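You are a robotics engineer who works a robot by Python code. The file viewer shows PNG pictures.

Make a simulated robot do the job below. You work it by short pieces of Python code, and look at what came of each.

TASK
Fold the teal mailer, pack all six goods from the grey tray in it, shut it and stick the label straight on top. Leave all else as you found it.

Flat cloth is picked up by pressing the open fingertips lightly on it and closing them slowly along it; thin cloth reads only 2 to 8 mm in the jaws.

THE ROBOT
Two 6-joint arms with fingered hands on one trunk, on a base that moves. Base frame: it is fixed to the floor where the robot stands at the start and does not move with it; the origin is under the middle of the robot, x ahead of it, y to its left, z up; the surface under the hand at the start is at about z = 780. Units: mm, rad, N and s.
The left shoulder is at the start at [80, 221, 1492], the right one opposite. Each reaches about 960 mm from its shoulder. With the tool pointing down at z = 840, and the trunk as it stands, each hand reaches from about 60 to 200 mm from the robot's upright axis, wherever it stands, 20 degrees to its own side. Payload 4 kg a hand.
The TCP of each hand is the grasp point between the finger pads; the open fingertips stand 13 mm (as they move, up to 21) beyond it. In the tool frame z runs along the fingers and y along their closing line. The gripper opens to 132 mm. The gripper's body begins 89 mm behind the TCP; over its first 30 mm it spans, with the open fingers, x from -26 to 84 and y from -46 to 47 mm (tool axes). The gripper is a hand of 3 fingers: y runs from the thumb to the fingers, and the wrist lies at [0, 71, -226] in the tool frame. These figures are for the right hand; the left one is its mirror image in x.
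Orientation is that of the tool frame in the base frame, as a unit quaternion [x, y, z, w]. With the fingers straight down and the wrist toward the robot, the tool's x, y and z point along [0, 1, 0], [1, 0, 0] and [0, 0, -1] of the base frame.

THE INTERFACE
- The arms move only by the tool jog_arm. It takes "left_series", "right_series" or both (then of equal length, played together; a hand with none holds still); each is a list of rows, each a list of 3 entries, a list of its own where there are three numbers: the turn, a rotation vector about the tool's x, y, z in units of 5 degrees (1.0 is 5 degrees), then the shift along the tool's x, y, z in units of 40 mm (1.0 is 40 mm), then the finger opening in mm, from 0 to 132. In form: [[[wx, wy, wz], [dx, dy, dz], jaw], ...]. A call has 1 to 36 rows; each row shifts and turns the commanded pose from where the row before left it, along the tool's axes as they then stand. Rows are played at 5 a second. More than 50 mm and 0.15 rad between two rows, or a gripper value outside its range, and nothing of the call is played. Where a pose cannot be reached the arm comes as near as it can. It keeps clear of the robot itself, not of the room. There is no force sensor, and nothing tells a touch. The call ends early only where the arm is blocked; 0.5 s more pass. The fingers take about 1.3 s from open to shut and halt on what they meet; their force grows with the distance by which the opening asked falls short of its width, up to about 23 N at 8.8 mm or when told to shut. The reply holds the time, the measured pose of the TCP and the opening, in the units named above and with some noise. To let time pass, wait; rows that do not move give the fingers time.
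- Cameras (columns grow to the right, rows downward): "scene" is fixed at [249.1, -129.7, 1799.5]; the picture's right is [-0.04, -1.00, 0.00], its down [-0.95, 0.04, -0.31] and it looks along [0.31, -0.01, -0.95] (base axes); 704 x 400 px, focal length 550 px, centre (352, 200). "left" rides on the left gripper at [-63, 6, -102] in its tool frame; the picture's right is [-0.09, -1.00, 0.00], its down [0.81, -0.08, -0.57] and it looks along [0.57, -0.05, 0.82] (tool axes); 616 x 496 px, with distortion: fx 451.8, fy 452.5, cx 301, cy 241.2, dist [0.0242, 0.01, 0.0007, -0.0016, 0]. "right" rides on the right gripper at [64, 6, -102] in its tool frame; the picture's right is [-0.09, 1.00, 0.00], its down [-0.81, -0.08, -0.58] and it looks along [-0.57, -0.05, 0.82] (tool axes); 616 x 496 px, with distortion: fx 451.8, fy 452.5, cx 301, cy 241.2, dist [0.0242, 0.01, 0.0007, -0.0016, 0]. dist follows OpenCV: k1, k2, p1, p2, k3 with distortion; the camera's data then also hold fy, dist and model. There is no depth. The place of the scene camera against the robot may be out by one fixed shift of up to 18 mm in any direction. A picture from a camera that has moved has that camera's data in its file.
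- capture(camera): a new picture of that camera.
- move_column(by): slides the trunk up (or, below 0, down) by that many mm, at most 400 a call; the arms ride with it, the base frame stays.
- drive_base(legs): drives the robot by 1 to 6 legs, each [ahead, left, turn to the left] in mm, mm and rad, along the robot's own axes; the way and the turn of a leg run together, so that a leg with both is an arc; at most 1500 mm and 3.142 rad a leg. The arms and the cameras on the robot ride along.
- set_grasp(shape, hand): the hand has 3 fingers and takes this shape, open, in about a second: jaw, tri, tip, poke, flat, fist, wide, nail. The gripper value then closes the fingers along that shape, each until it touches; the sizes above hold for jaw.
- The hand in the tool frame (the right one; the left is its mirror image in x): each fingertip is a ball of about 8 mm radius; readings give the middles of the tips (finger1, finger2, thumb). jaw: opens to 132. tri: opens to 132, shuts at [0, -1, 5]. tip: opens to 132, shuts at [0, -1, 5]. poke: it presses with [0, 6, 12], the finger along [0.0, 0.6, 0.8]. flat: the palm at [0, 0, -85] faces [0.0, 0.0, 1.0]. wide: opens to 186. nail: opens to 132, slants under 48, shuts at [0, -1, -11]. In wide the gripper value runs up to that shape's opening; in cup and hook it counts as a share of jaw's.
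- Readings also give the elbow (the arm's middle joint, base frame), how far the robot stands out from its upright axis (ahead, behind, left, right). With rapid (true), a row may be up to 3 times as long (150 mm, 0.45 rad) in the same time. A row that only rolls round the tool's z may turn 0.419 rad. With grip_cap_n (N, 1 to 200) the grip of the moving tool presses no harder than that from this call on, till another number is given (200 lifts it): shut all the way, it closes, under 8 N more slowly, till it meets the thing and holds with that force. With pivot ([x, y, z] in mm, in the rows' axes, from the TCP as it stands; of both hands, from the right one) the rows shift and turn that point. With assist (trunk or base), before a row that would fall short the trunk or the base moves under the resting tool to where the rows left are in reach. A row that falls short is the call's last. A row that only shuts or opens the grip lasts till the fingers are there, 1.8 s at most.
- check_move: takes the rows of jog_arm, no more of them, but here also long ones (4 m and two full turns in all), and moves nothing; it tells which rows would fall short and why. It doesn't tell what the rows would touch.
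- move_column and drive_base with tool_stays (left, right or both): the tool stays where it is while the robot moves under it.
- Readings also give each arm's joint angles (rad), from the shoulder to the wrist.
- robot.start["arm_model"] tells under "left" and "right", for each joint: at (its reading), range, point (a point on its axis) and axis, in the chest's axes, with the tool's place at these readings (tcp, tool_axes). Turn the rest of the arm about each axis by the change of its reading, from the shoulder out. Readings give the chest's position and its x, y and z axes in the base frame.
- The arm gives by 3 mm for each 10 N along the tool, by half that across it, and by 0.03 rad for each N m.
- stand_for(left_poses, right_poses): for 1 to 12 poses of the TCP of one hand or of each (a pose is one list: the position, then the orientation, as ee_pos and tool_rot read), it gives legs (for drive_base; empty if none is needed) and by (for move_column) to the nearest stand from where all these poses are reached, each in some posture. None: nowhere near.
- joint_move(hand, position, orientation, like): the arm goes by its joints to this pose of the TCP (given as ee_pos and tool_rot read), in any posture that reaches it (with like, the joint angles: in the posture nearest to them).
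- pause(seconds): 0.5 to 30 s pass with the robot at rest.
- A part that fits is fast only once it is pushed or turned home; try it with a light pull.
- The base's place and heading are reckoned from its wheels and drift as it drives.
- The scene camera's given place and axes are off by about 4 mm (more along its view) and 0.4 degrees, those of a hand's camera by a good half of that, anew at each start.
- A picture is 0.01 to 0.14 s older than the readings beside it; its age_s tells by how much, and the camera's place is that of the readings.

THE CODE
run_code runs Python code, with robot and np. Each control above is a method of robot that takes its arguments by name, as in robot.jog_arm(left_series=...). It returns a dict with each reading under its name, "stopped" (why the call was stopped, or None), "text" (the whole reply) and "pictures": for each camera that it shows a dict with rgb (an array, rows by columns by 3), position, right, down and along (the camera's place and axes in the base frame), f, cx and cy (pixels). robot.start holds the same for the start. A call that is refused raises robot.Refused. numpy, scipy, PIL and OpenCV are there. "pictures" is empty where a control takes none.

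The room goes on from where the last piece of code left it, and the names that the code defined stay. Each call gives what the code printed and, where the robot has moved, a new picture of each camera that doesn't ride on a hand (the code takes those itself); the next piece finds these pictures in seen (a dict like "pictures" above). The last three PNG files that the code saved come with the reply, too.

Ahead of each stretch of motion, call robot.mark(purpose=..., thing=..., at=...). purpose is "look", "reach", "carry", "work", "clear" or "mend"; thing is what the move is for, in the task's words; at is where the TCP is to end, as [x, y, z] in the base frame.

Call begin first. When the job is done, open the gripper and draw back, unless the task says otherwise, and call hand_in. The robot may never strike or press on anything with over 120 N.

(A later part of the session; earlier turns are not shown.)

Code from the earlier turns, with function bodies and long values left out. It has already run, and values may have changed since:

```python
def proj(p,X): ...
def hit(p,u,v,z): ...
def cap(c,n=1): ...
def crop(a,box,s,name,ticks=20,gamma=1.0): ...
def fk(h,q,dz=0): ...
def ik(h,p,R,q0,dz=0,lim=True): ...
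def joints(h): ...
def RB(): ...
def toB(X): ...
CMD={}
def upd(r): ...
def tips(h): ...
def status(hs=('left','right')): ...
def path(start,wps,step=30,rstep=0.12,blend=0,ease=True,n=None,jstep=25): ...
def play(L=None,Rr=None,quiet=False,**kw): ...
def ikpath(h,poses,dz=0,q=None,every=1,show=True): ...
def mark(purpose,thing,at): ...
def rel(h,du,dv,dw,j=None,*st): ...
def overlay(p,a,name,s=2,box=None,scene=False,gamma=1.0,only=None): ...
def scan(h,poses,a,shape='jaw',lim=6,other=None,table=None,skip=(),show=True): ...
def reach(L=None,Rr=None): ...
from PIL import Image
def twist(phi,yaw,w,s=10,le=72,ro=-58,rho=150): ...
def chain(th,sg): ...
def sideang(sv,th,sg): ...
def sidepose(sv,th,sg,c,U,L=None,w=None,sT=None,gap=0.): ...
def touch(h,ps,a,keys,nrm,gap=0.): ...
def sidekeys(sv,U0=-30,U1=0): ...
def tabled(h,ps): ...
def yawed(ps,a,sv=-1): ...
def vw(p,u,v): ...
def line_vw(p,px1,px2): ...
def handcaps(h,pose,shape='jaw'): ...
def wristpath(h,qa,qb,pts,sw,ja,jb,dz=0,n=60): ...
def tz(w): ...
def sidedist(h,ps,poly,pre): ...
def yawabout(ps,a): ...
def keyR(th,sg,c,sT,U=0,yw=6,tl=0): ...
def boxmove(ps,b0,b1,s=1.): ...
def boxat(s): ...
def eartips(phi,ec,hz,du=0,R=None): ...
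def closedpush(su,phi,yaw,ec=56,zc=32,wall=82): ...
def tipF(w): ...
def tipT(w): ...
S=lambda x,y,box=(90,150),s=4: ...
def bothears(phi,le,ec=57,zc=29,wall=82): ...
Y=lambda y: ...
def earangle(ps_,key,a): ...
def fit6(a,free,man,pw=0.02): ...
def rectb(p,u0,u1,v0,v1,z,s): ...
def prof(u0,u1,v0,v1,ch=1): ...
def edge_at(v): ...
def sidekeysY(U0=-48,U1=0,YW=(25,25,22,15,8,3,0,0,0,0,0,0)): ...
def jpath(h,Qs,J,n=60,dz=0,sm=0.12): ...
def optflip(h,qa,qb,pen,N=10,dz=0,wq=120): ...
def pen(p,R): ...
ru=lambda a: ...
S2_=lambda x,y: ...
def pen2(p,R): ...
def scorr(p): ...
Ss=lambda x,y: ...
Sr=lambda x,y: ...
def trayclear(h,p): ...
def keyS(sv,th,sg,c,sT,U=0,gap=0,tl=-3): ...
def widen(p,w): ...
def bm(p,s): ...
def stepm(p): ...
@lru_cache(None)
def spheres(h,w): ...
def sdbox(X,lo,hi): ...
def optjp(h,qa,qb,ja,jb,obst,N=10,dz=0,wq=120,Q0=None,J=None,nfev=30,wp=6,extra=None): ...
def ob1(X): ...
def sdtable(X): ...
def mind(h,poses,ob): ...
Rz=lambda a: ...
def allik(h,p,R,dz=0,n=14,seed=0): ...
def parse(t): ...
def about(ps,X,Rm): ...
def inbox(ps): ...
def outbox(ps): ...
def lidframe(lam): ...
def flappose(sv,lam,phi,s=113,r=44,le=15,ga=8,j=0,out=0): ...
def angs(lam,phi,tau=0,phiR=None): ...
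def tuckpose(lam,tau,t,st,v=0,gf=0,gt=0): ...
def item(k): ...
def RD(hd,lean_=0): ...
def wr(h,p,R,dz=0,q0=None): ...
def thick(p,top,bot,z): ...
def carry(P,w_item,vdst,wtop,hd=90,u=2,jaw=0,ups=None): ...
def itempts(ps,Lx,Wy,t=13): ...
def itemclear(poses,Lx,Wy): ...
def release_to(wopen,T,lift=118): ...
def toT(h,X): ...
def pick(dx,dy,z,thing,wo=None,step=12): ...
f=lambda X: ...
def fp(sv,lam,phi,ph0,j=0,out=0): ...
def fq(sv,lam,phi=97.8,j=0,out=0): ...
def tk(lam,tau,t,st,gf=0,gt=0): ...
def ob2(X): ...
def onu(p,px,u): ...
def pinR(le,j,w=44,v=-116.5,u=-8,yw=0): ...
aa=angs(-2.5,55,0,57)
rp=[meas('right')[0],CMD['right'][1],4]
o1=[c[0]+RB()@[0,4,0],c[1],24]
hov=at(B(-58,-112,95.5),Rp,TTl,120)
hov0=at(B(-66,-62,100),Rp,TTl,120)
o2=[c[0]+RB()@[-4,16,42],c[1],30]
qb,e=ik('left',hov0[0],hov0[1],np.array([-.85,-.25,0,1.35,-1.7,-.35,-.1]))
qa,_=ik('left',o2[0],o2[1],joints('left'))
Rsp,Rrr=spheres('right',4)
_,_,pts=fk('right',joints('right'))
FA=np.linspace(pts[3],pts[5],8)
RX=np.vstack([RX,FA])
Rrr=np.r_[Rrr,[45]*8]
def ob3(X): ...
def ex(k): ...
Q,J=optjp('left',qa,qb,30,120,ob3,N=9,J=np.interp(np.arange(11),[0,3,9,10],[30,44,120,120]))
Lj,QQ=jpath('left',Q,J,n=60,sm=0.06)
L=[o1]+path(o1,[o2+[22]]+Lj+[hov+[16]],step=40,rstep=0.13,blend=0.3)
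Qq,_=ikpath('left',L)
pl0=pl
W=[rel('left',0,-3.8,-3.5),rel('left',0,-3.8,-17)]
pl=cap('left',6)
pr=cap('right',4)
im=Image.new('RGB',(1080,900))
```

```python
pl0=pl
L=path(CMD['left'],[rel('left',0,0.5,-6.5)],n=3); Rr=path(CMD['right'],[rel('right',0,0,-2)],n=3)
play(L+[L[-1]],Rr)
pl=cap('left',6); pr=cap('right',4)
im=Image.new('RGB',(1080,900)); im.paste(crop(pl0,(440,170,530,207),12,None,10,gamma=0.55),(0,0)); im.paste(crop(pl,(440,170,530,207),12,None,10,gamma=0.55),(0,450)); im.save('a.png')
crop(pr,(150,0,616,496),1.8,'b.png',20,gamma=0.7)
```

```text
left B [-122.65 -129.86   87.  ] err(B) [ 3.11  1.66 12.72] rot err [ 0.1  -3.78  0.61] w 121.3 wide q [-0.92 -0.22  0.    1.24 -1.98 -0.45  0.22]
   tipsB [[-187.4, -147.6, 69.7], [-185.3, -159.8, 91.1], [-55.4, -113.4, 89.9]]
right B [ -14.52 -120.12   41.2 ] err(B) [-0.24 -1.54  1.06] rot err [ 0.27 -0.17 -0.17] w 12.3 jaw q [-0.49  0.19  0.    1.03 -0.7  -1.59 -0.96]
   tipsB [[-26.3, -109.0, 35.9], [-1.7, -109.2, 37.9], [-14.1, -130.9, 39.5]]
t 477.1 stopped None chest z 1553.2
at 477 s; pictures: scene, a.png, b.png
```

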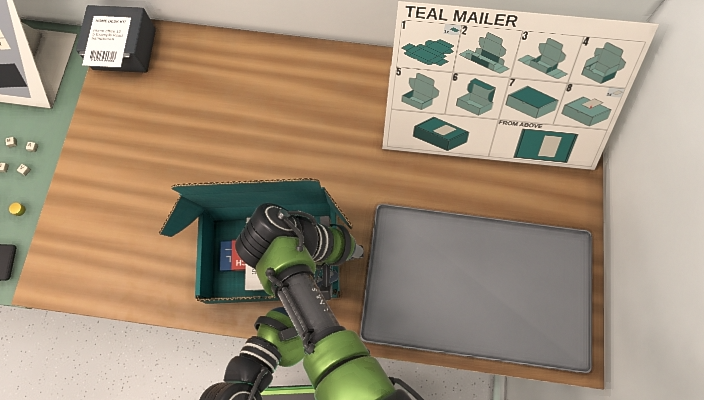

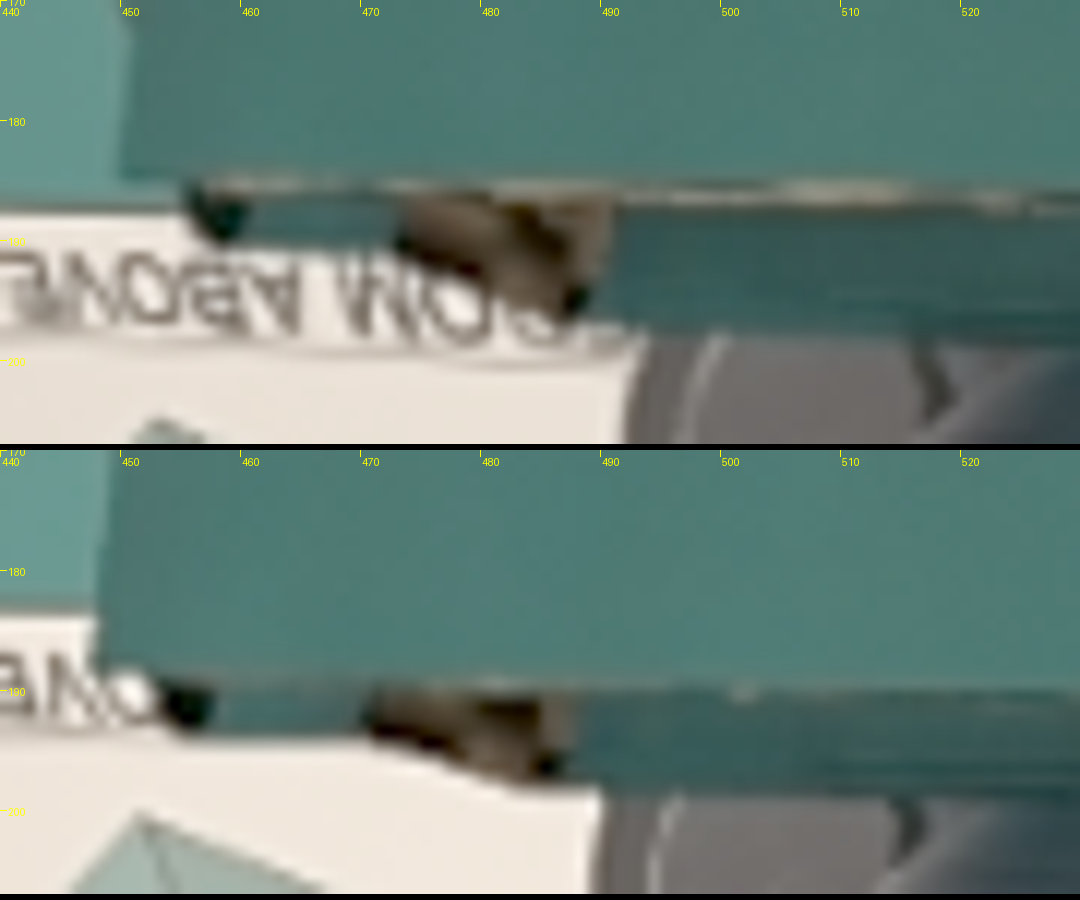

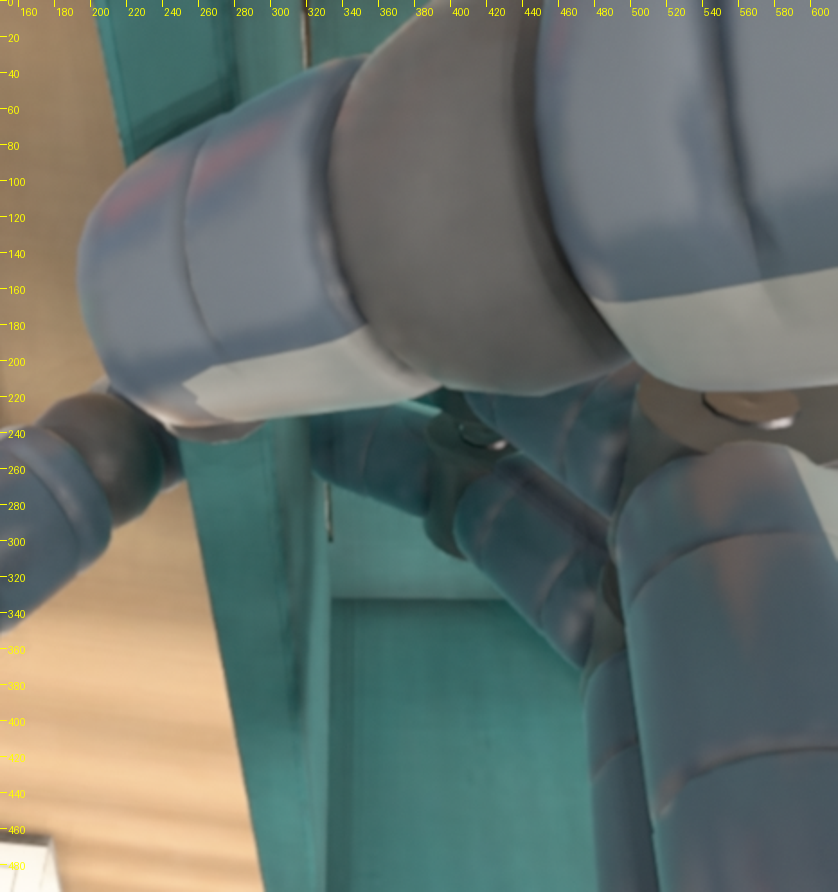

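```python
import datetime, inspect
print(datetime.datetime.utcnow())
status()
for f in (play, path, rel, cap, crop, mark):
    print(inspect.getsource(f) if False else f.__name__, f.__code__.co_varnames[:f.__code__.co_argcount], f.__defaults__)
pl=cap('left','l'); pr=cap('right','r'); ps=cap('scene','s')
```

```text
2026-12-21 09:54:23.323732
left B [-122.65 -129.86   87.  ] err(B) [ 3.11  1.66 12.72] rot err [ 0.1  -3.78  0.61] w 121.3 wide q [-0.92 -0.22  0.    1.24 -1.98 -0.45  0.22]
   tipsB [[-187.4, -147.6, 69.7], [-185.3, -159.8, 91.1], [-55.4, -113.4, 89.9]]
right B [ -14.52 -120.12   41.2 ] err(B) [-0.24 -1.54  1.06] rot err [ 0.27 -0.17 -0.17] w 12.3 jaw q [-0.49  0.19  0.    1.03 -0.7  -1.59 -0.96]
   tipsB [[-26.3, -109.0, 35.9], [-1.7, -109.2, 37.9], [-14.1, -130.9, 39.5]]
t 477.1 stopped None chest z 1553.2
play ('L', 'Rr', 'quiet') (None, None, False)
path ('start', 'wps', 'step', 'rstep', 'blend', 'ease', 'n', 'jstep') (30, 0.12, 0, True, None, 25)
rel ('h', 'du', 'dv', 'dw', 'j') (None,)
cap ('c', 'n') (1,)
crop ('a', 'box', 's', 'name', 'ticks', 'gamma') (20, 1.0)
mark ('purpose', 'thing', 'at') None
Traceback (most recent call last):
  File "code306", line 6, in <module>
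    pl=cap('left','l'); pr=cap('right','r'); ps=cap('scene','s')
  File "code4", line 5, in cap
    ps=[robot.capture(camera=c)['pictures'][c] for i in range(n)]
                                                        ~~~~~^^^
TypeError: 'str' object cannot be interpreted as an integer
at 477 s; pictures: none, as the robot has not moved
```

```python
pl=cap('left',3); pr=cap('right',3); ps=cap('scene',3)
from PIL import Image
print(type(pl), pl.keys())
Image.fromarray(pl['rgb'].astype(np.uint8)).resize((1232,992),Image.LANCZOS).save('l.png')
Image.fromarray(pr['rgb'].astype(np.uint8)).resize((1232,992),Image.LANCZOS).save('r.png')
Image.fromarray(ps['rgb'].astype(np.uint8)).resize((1408,800),Image.LANCZOS).save('s.png')
```

```text
<class 'dict'> dict_keys(['position', 'right', 'down', 'along', 'f', 'cx', 'cy', 'fy', 'dist', 'model', 'age_s', 'rgb'])
at 477 s; pictures: l.png, r.png, s.png
```

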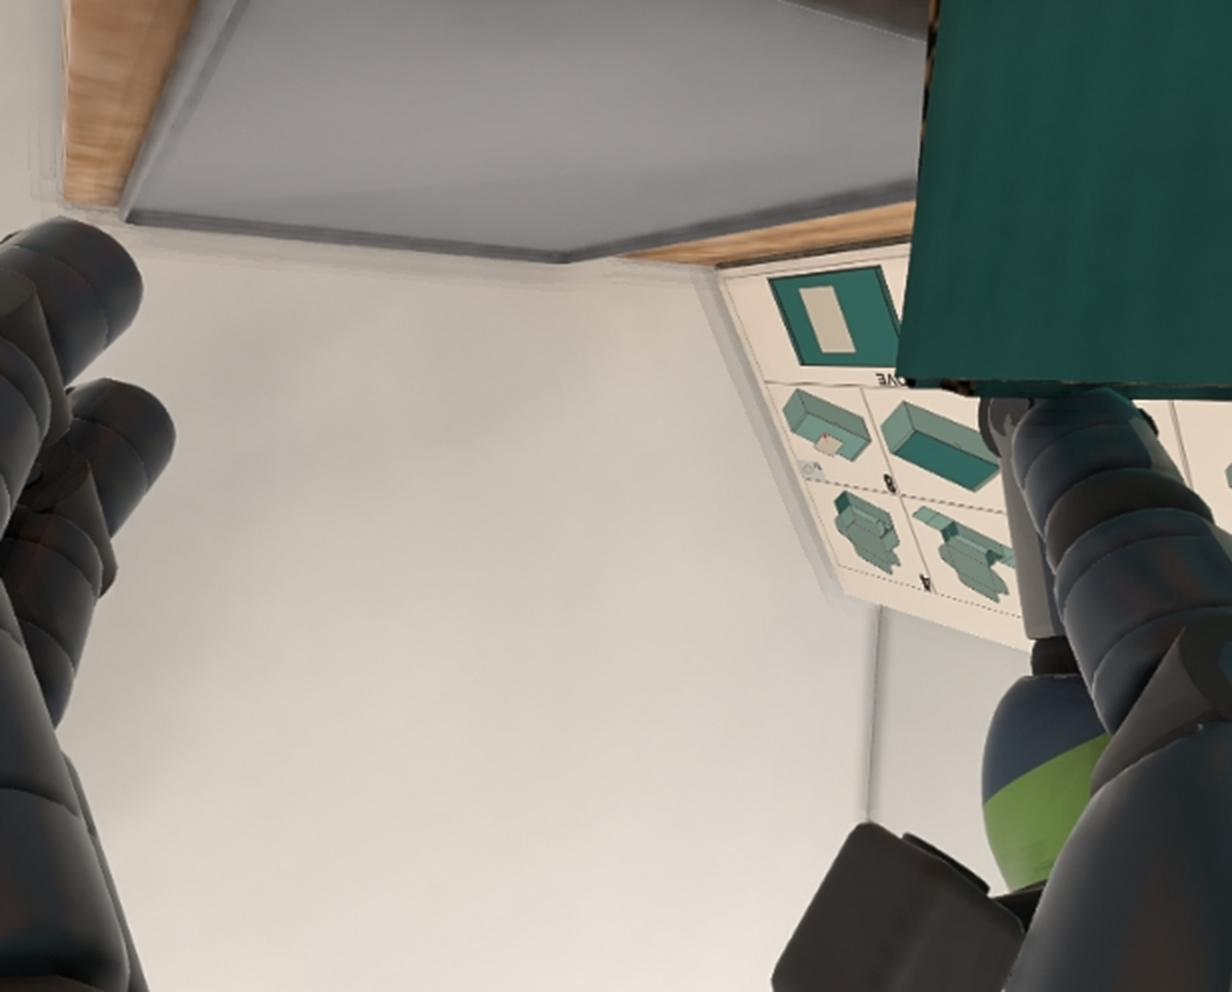

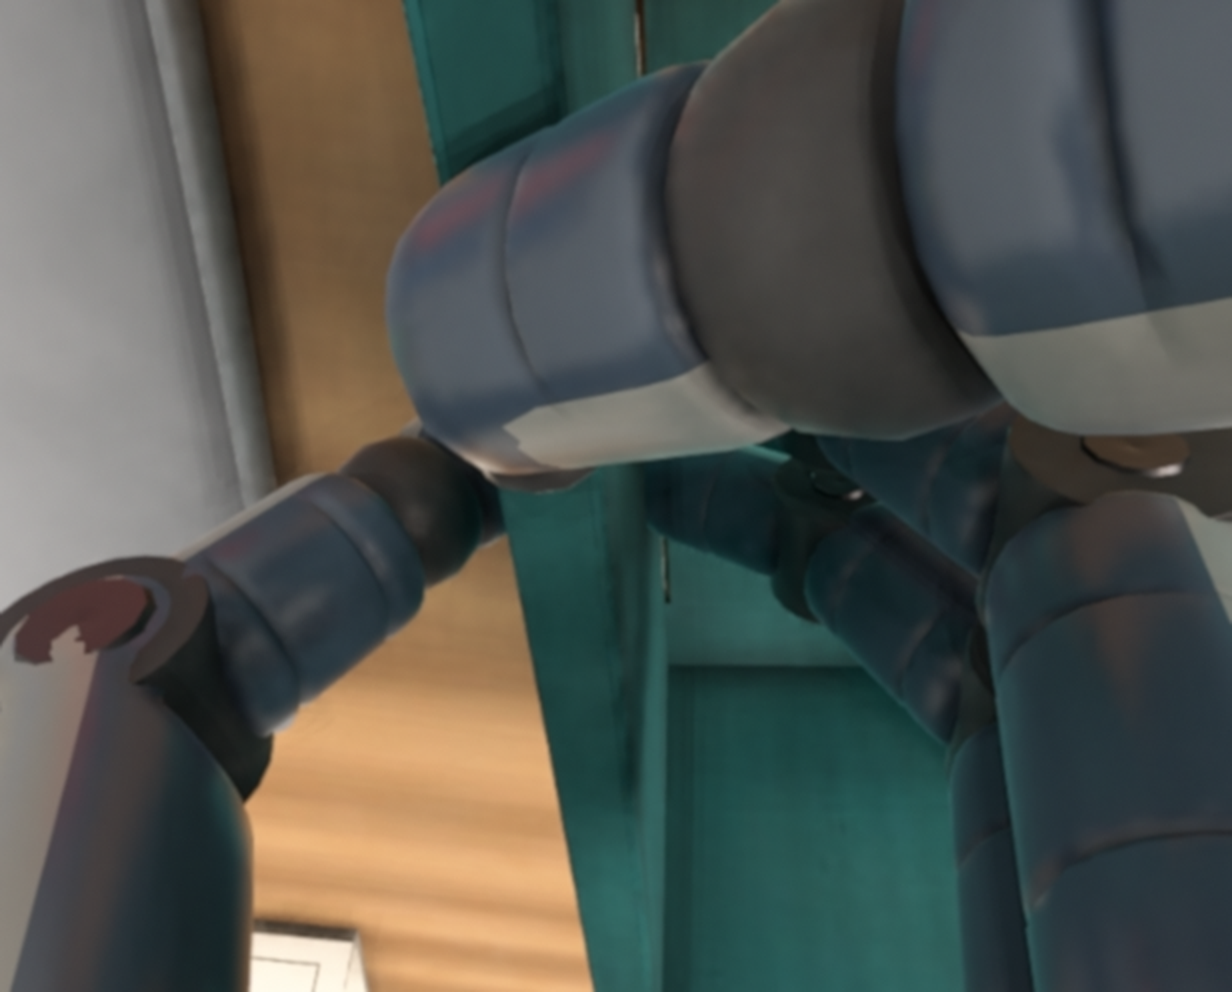

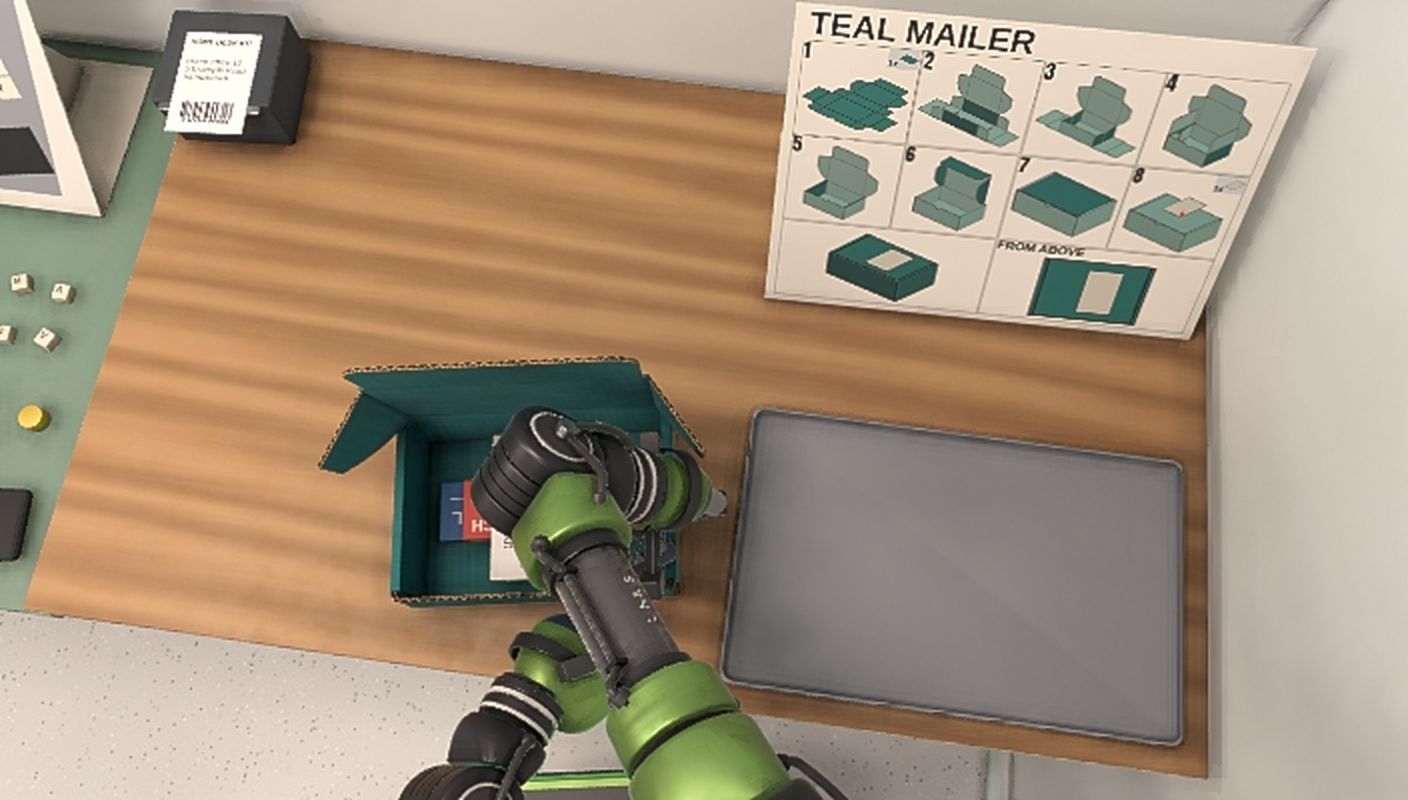

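```python
crop(pl,(440,170,530,207),12,'a.png',10,0.6)
mark('mend','right side wall of the teal mailer',CMD['right'][0])
r=robot.jog_arm(right_series=[[[0,0,0],[0,0,0],0]]*5,grip_cap_n=9)
upd(r)
status()
pl2=cap('left',3); pr2=cap('right',3)
crop(pl2,(440,170,530,207),12,'b.png',10,0.6)
crop(pr2,(250,0,400,330),4,'c.png',20,0.6)
```

```text
left B [-122.65 -130.16   86.7 ] err(B) [ 3.1   1.36 12.42] rot err [ 0.1  -3.78  0.61] w 119.7 wide q [-0.92 -0.22  0.    1.24 -1.99 -0.45  0.23]
   tipsB [[-187.4, -147.9, 69.4], [-185.3, -160.1, 90.8], [-55.4, -113.7, 89.6]]
right B [ -13.28 -118.05   42.9 ] err(B) [1.01 0.54 2.76] rot err [ 0.16 -0.17 -0.17] w 10.8 jaw q [-0.49  0.19  0.    1.03 -0.7  -1.6  -0.96]
   tipsB [[-25.6, -106.1, 37.0], [-1.6, -106.7, 38.9], [-12.8, -129.0, 40.0]]
t 478.6 stopped None chest z 1553.1
at 479 s; pictures: scene, a.png, b.png, c.png
```

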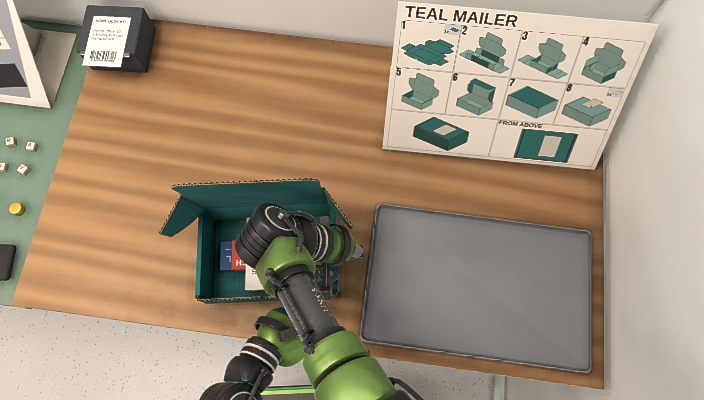

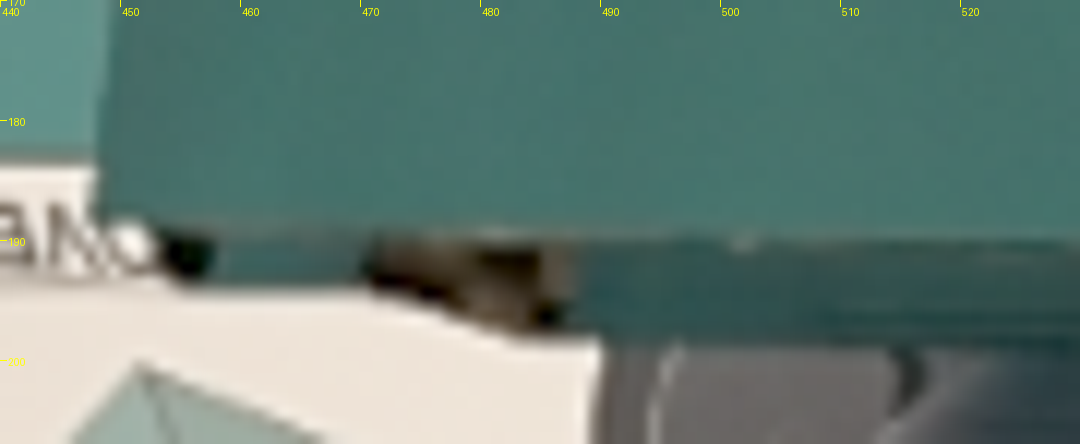

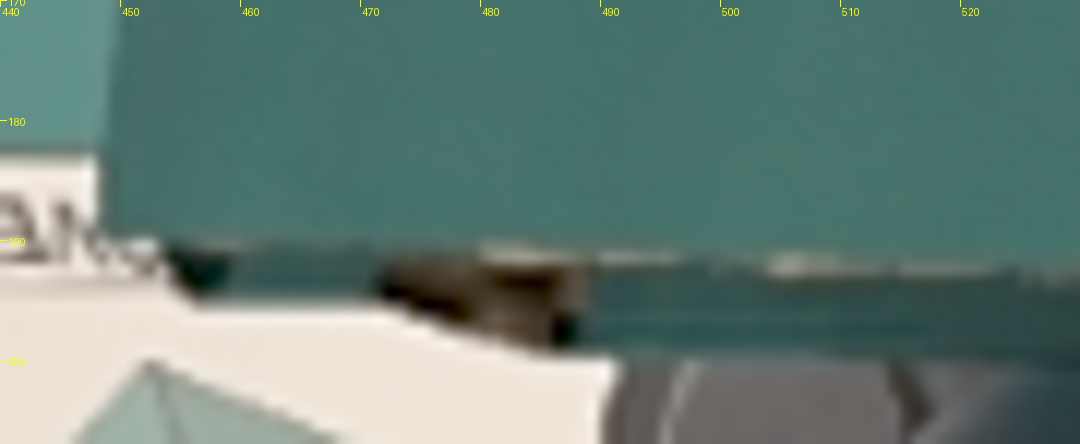

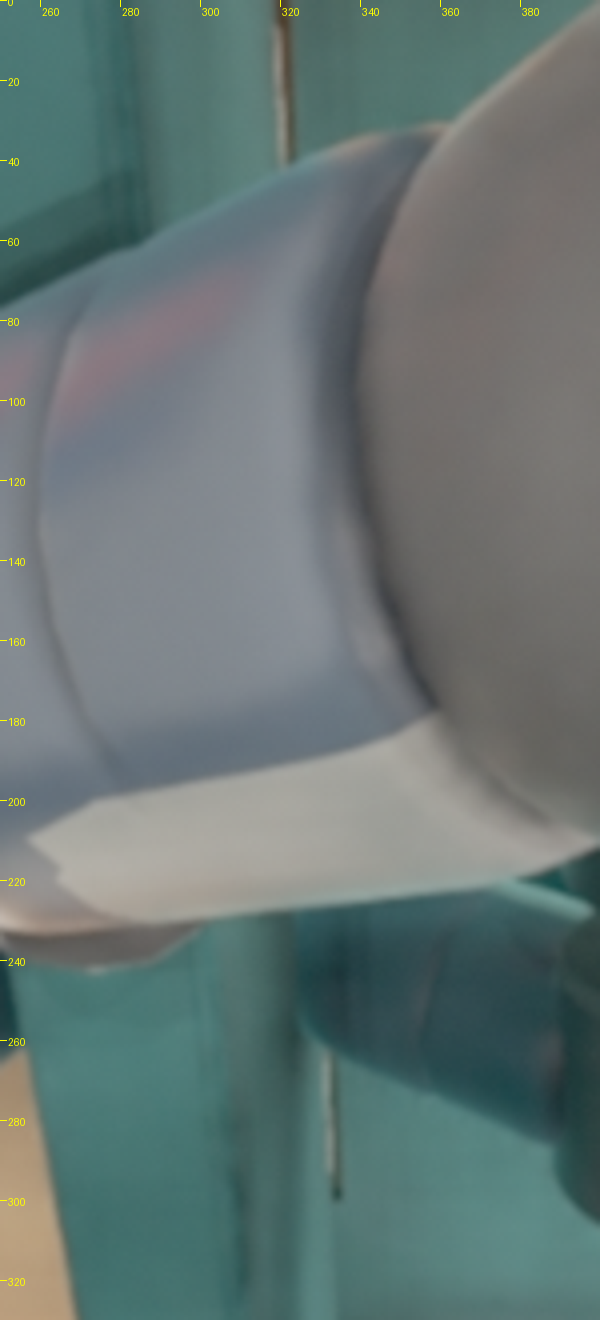

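```python
print(CMD['left'][0], CMD['left'][2], CMD['right'][2])
p,R,j=CMD['left']
mark('mend','right side wall of the teal mailer',p+np.array([0,0,-4.]))
L=path(CMD['left'],[[p+np.array([0,0,-4.]),R,j]],step=1.5)
play(L,None)
pl2=cap('left',3); pr2=cap('right',3)
crop(pl2,(440,170,530,207),12,'b.png',10,0.6)
crop(pr2,(250,0,400,330),4,'c.png',20,0.6)
```

```text
[ 351.03 -126.73  854.28] 120.0 0.0
left B [-124.46 -130.62   85.2 ] err(B) [ 1.29  0.9  14.92] rot err [ 0.07 -4.4   0.69] w 120.9 wide q [-0.92 -0.21  0.    1.23 -2.01 -0.47  0.25]
   tipsB [[-189.0, -148.5, 67.2], [-187.1, -160.6, 88.6], [-57.3, -114.1, 88.8]]
t 479.6 stopped None chest z 1552.5
at 480 s; pictures: scene, b.png, c.png
```

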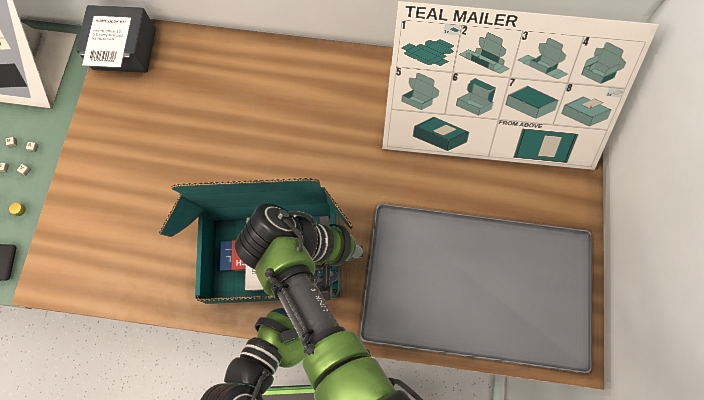

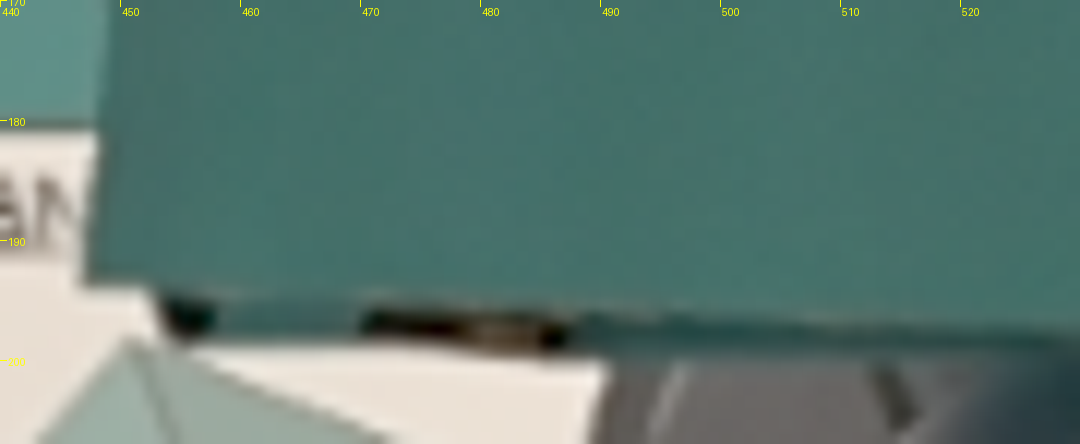

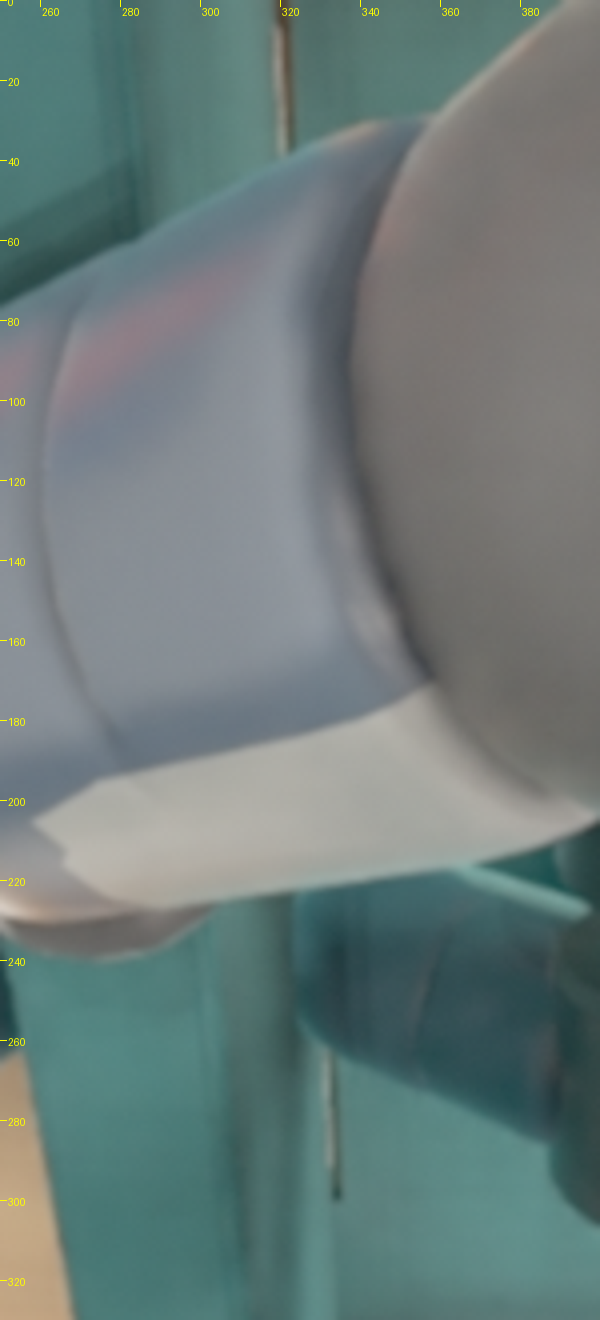

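```python
p,R,j=CMD['left']
mark('mend','right side wall of the teal mailer',p+np.array([0,0,-3.]))
L=path(CMD['left'],[[p+np.array([0,0,-3.]),R,j]],step=1.5)
play(L,None)
pl2=cap('left',3); pr2=cap('right',3)
crop(pl2,(440,170,530,207),12,'b.png',10,0.6)
crop(pr2,(250,0,400,330),4,'c.png',20,0.6)
```

```text
left B [-123.89 -131.73   83.  ] err(B) [ 1.87 -0.21 15.72] rot err [ 0.13 -5.22  0.9 ] w 120.8 wide q [-0.93 -0.21  0.    1.21 -2.04 -0.48  0.27]
   tipsB [[-188.1, -149.8, 64.0], [-186.5, -162.0, 85.5], [-56.2, -114.9, 86.8]]
t 481.2 stopped None chest z 1552.5
at 481 s; pictures: scene, b.png, c.png
```

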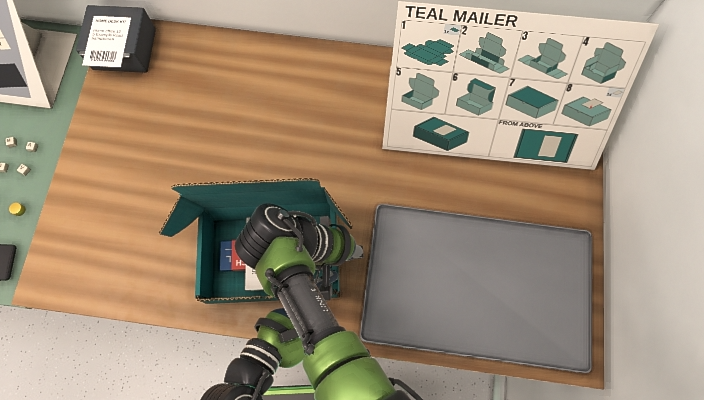

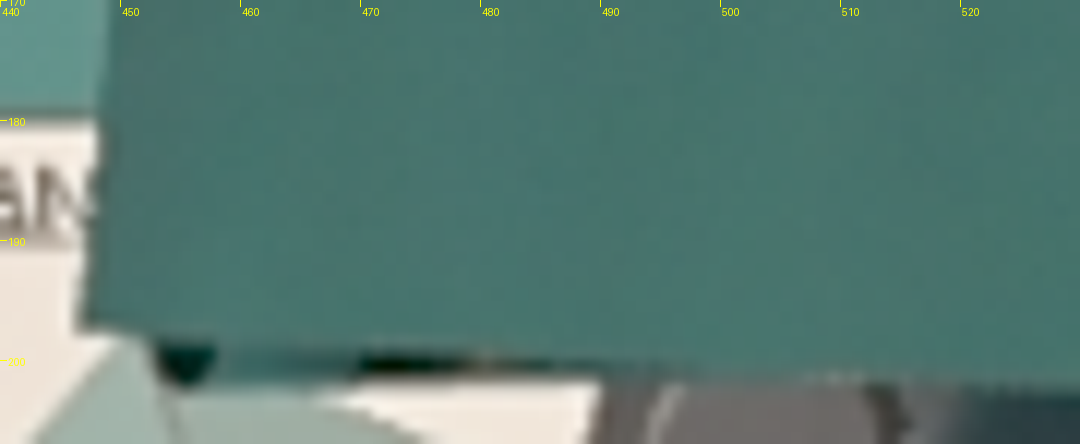

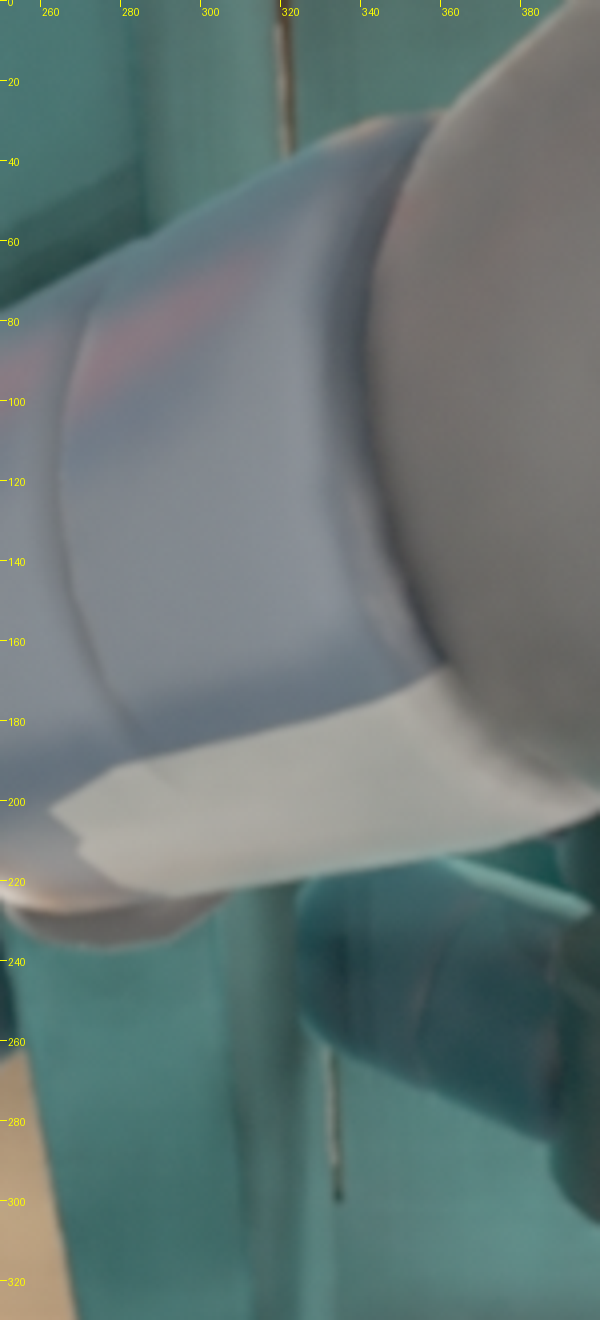

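```python
p,R,j=CMD['right']
mark('clear','right side wall of the teal mailer',p)
Rr=path(CMD['right'],[[p,R,27]],n=3)
play(None,Rr,grip_cap_n=200)
pl2=cap('left',3); pr2=cap('right',3)
crop(pl2,(440,170,530,207),12,'a.png',10,0.6)
crop(pr2,(250,0,400,330),4,'c.png',20,0.6)
```

```text
right B [ -15.78 -118.4    40.4 ] err(B) [-1.5   0.19  0.26] rot err [ 0.16 -0.05 -0.06] w 28.8 jaw q [-0.49  0.2   0.    1.02 -0.7  -1.59 -0.96]
   tipsB [[-27.2, -96.7, 33.0], [-4.0, -97.2, 33.8], [-15.3, -140.7, 38.0]]
t 483.9 stopped None chest z 1552.5
at 484 s; pictures: scene, a.png, c.png
```

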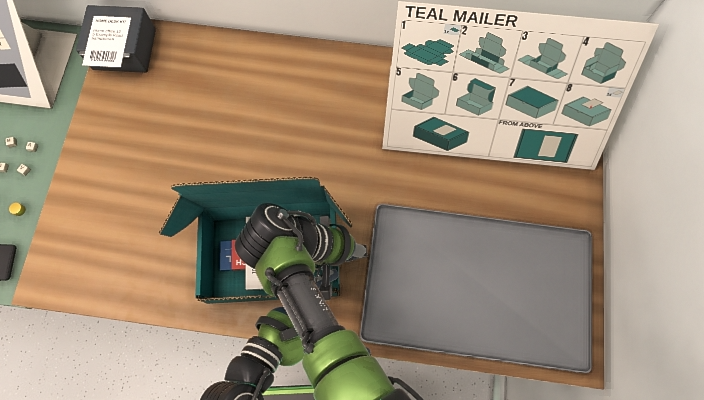

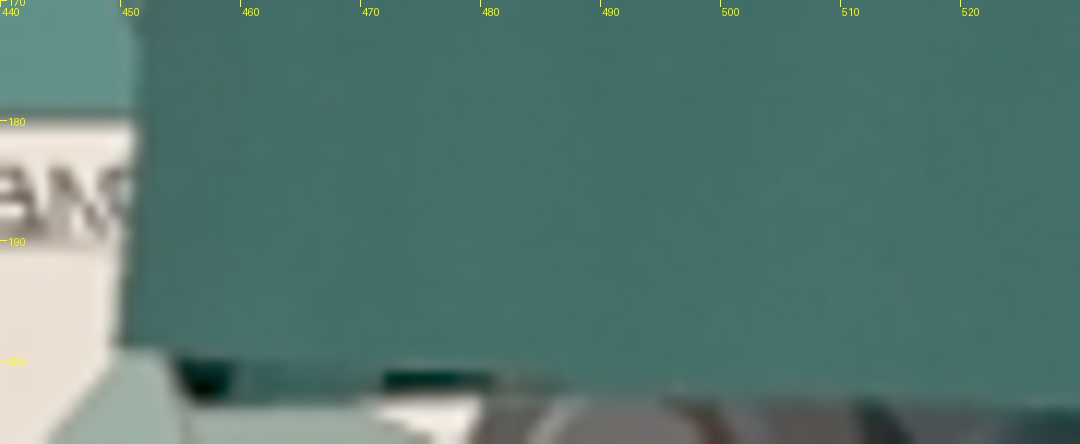

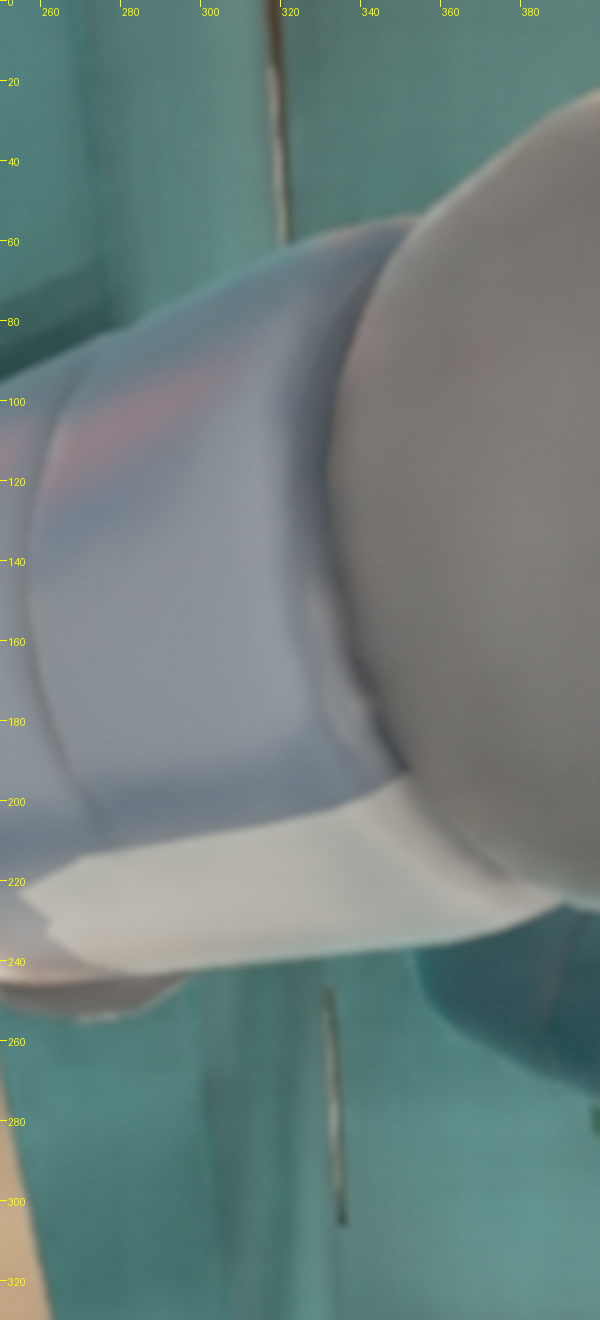

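```python
p,R,j=CMD['left']
mark('clear','right side wall of the teal mailer',p+np.array([0,0,30.]))
L=path(CMD['left'],[[p+np.array([0,0,30.]),R,j]],step=5)
play(L,None)
pl2=cap('left',3); pr2=cap('right',3)
crop(pl2,(420,120,540,207),9,'a.png',10,0.6)
crop(pr2,(200,0,450,400),3,'c.png',20,0.6)
```

```text
left B [-124.04 -129.33   98.  ] err(B) [1.72 2.19 0.72] rot err [-0.04 -0.12  0.24] w 120.9 wide q [-0.89 -0.25  0.    1.33 -1.78 -0.37  0.03]
   tipsB [[-189.9, -146.7, 84.9], [-186.5, -158.8, 106.2], [-57.4, -112.8, 96.8]]
t 486.6 stopped None chest z 1553.5
at 487 s; pictures: scene, a.png, c.png
```

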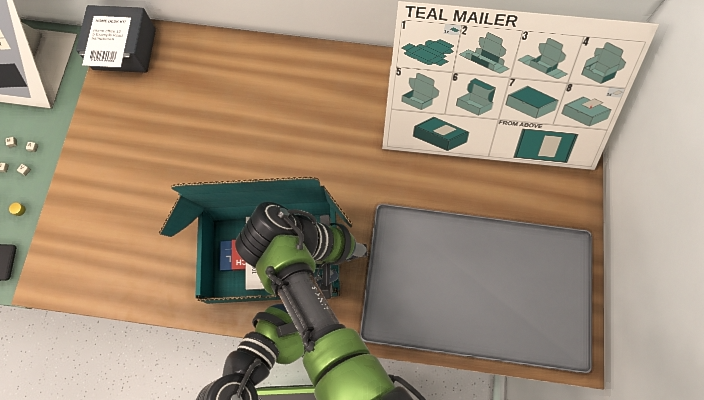

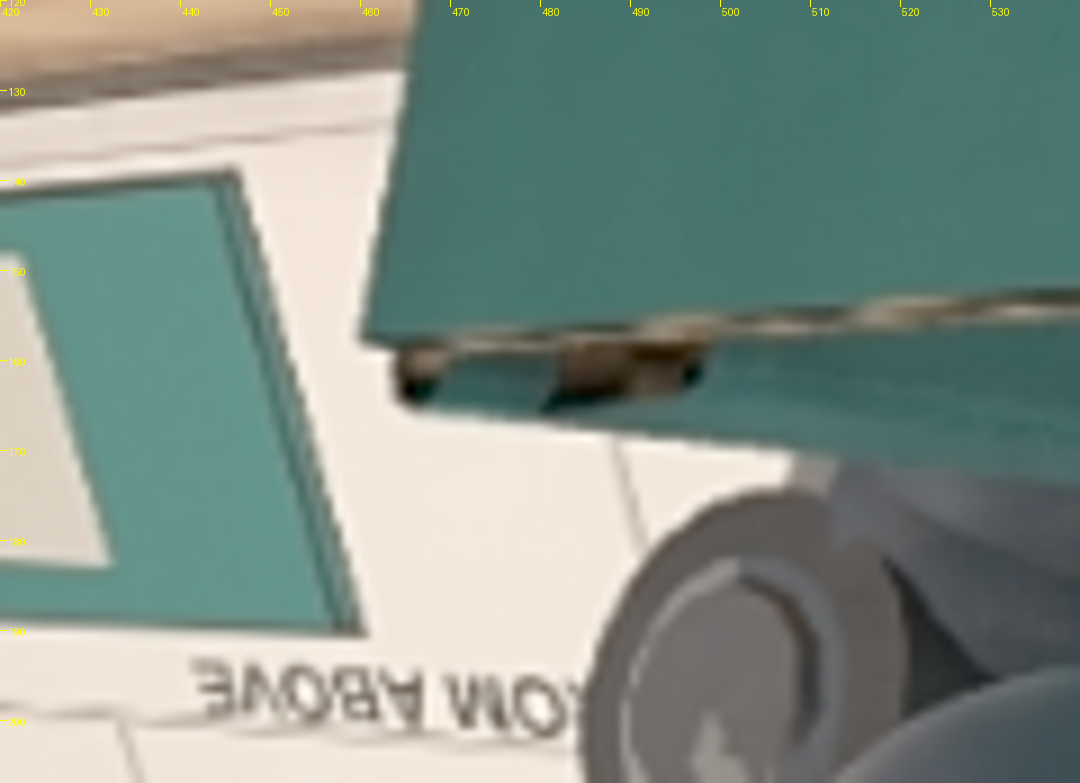

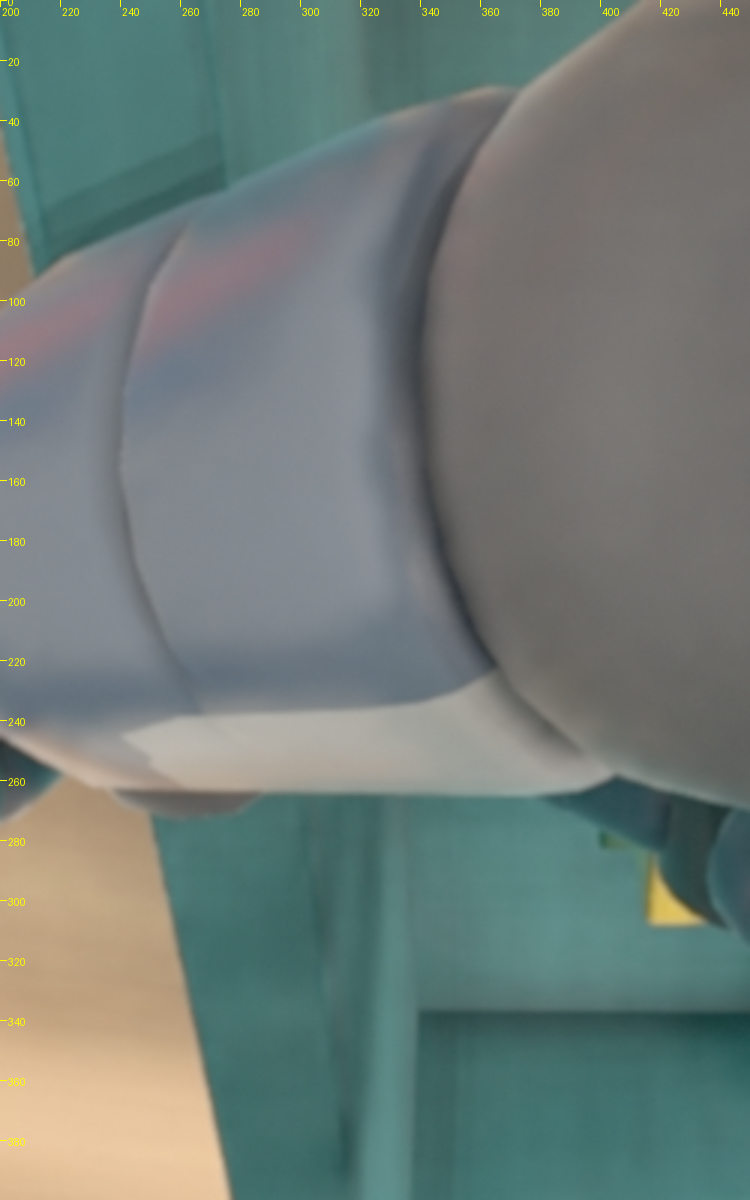

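```python
pr2=cap('right',3); ps=cap('scene',4)
Image.fromarray(np.clip(255*(pr2['rgb']/255.)**0.6,0,255).astype(np.uint8)).resize((1232,992),Image.LANCZOS).save('r.png')
crop(pl2,(440,135,530,172),12,'a.png',10,0.6)
crop(ps,(150,165,380,315),6,'s.png',20,0.6)
status()
```

```text
left B [-124.04 -129.33   98.  ] err(B) [1.72 2.19 0.72] rot err [-0.04 -0.12  0.24] w 120.9 wide q [-0.89 -0.25  0.    1.33 -1.78 -0.37  0.03]
   tipsB [[-189.9, -146.7, 84.9], [-186.5, -158.8, 106.2], [-57.4, -112.8, 96.8]]
right B [ -12.52 -120.06   41.1 ] err(B) [ 1.77 -1.48  0.96] rot err [ 0.27 -0.05 -0.06] w 28.8 jaw q [-0.49  0.2   0.    1.03 -0.7  -1.59 -0.96]
   tipsB [[-23.9, -98.4, 33.8], [-0.7, -98.8, 34.5], [-12.0, -142.3, 38.7]]
t 486.6 stopped None chest z 1553.5
at 487 s; pictures: r.png, a.png, s.png
```

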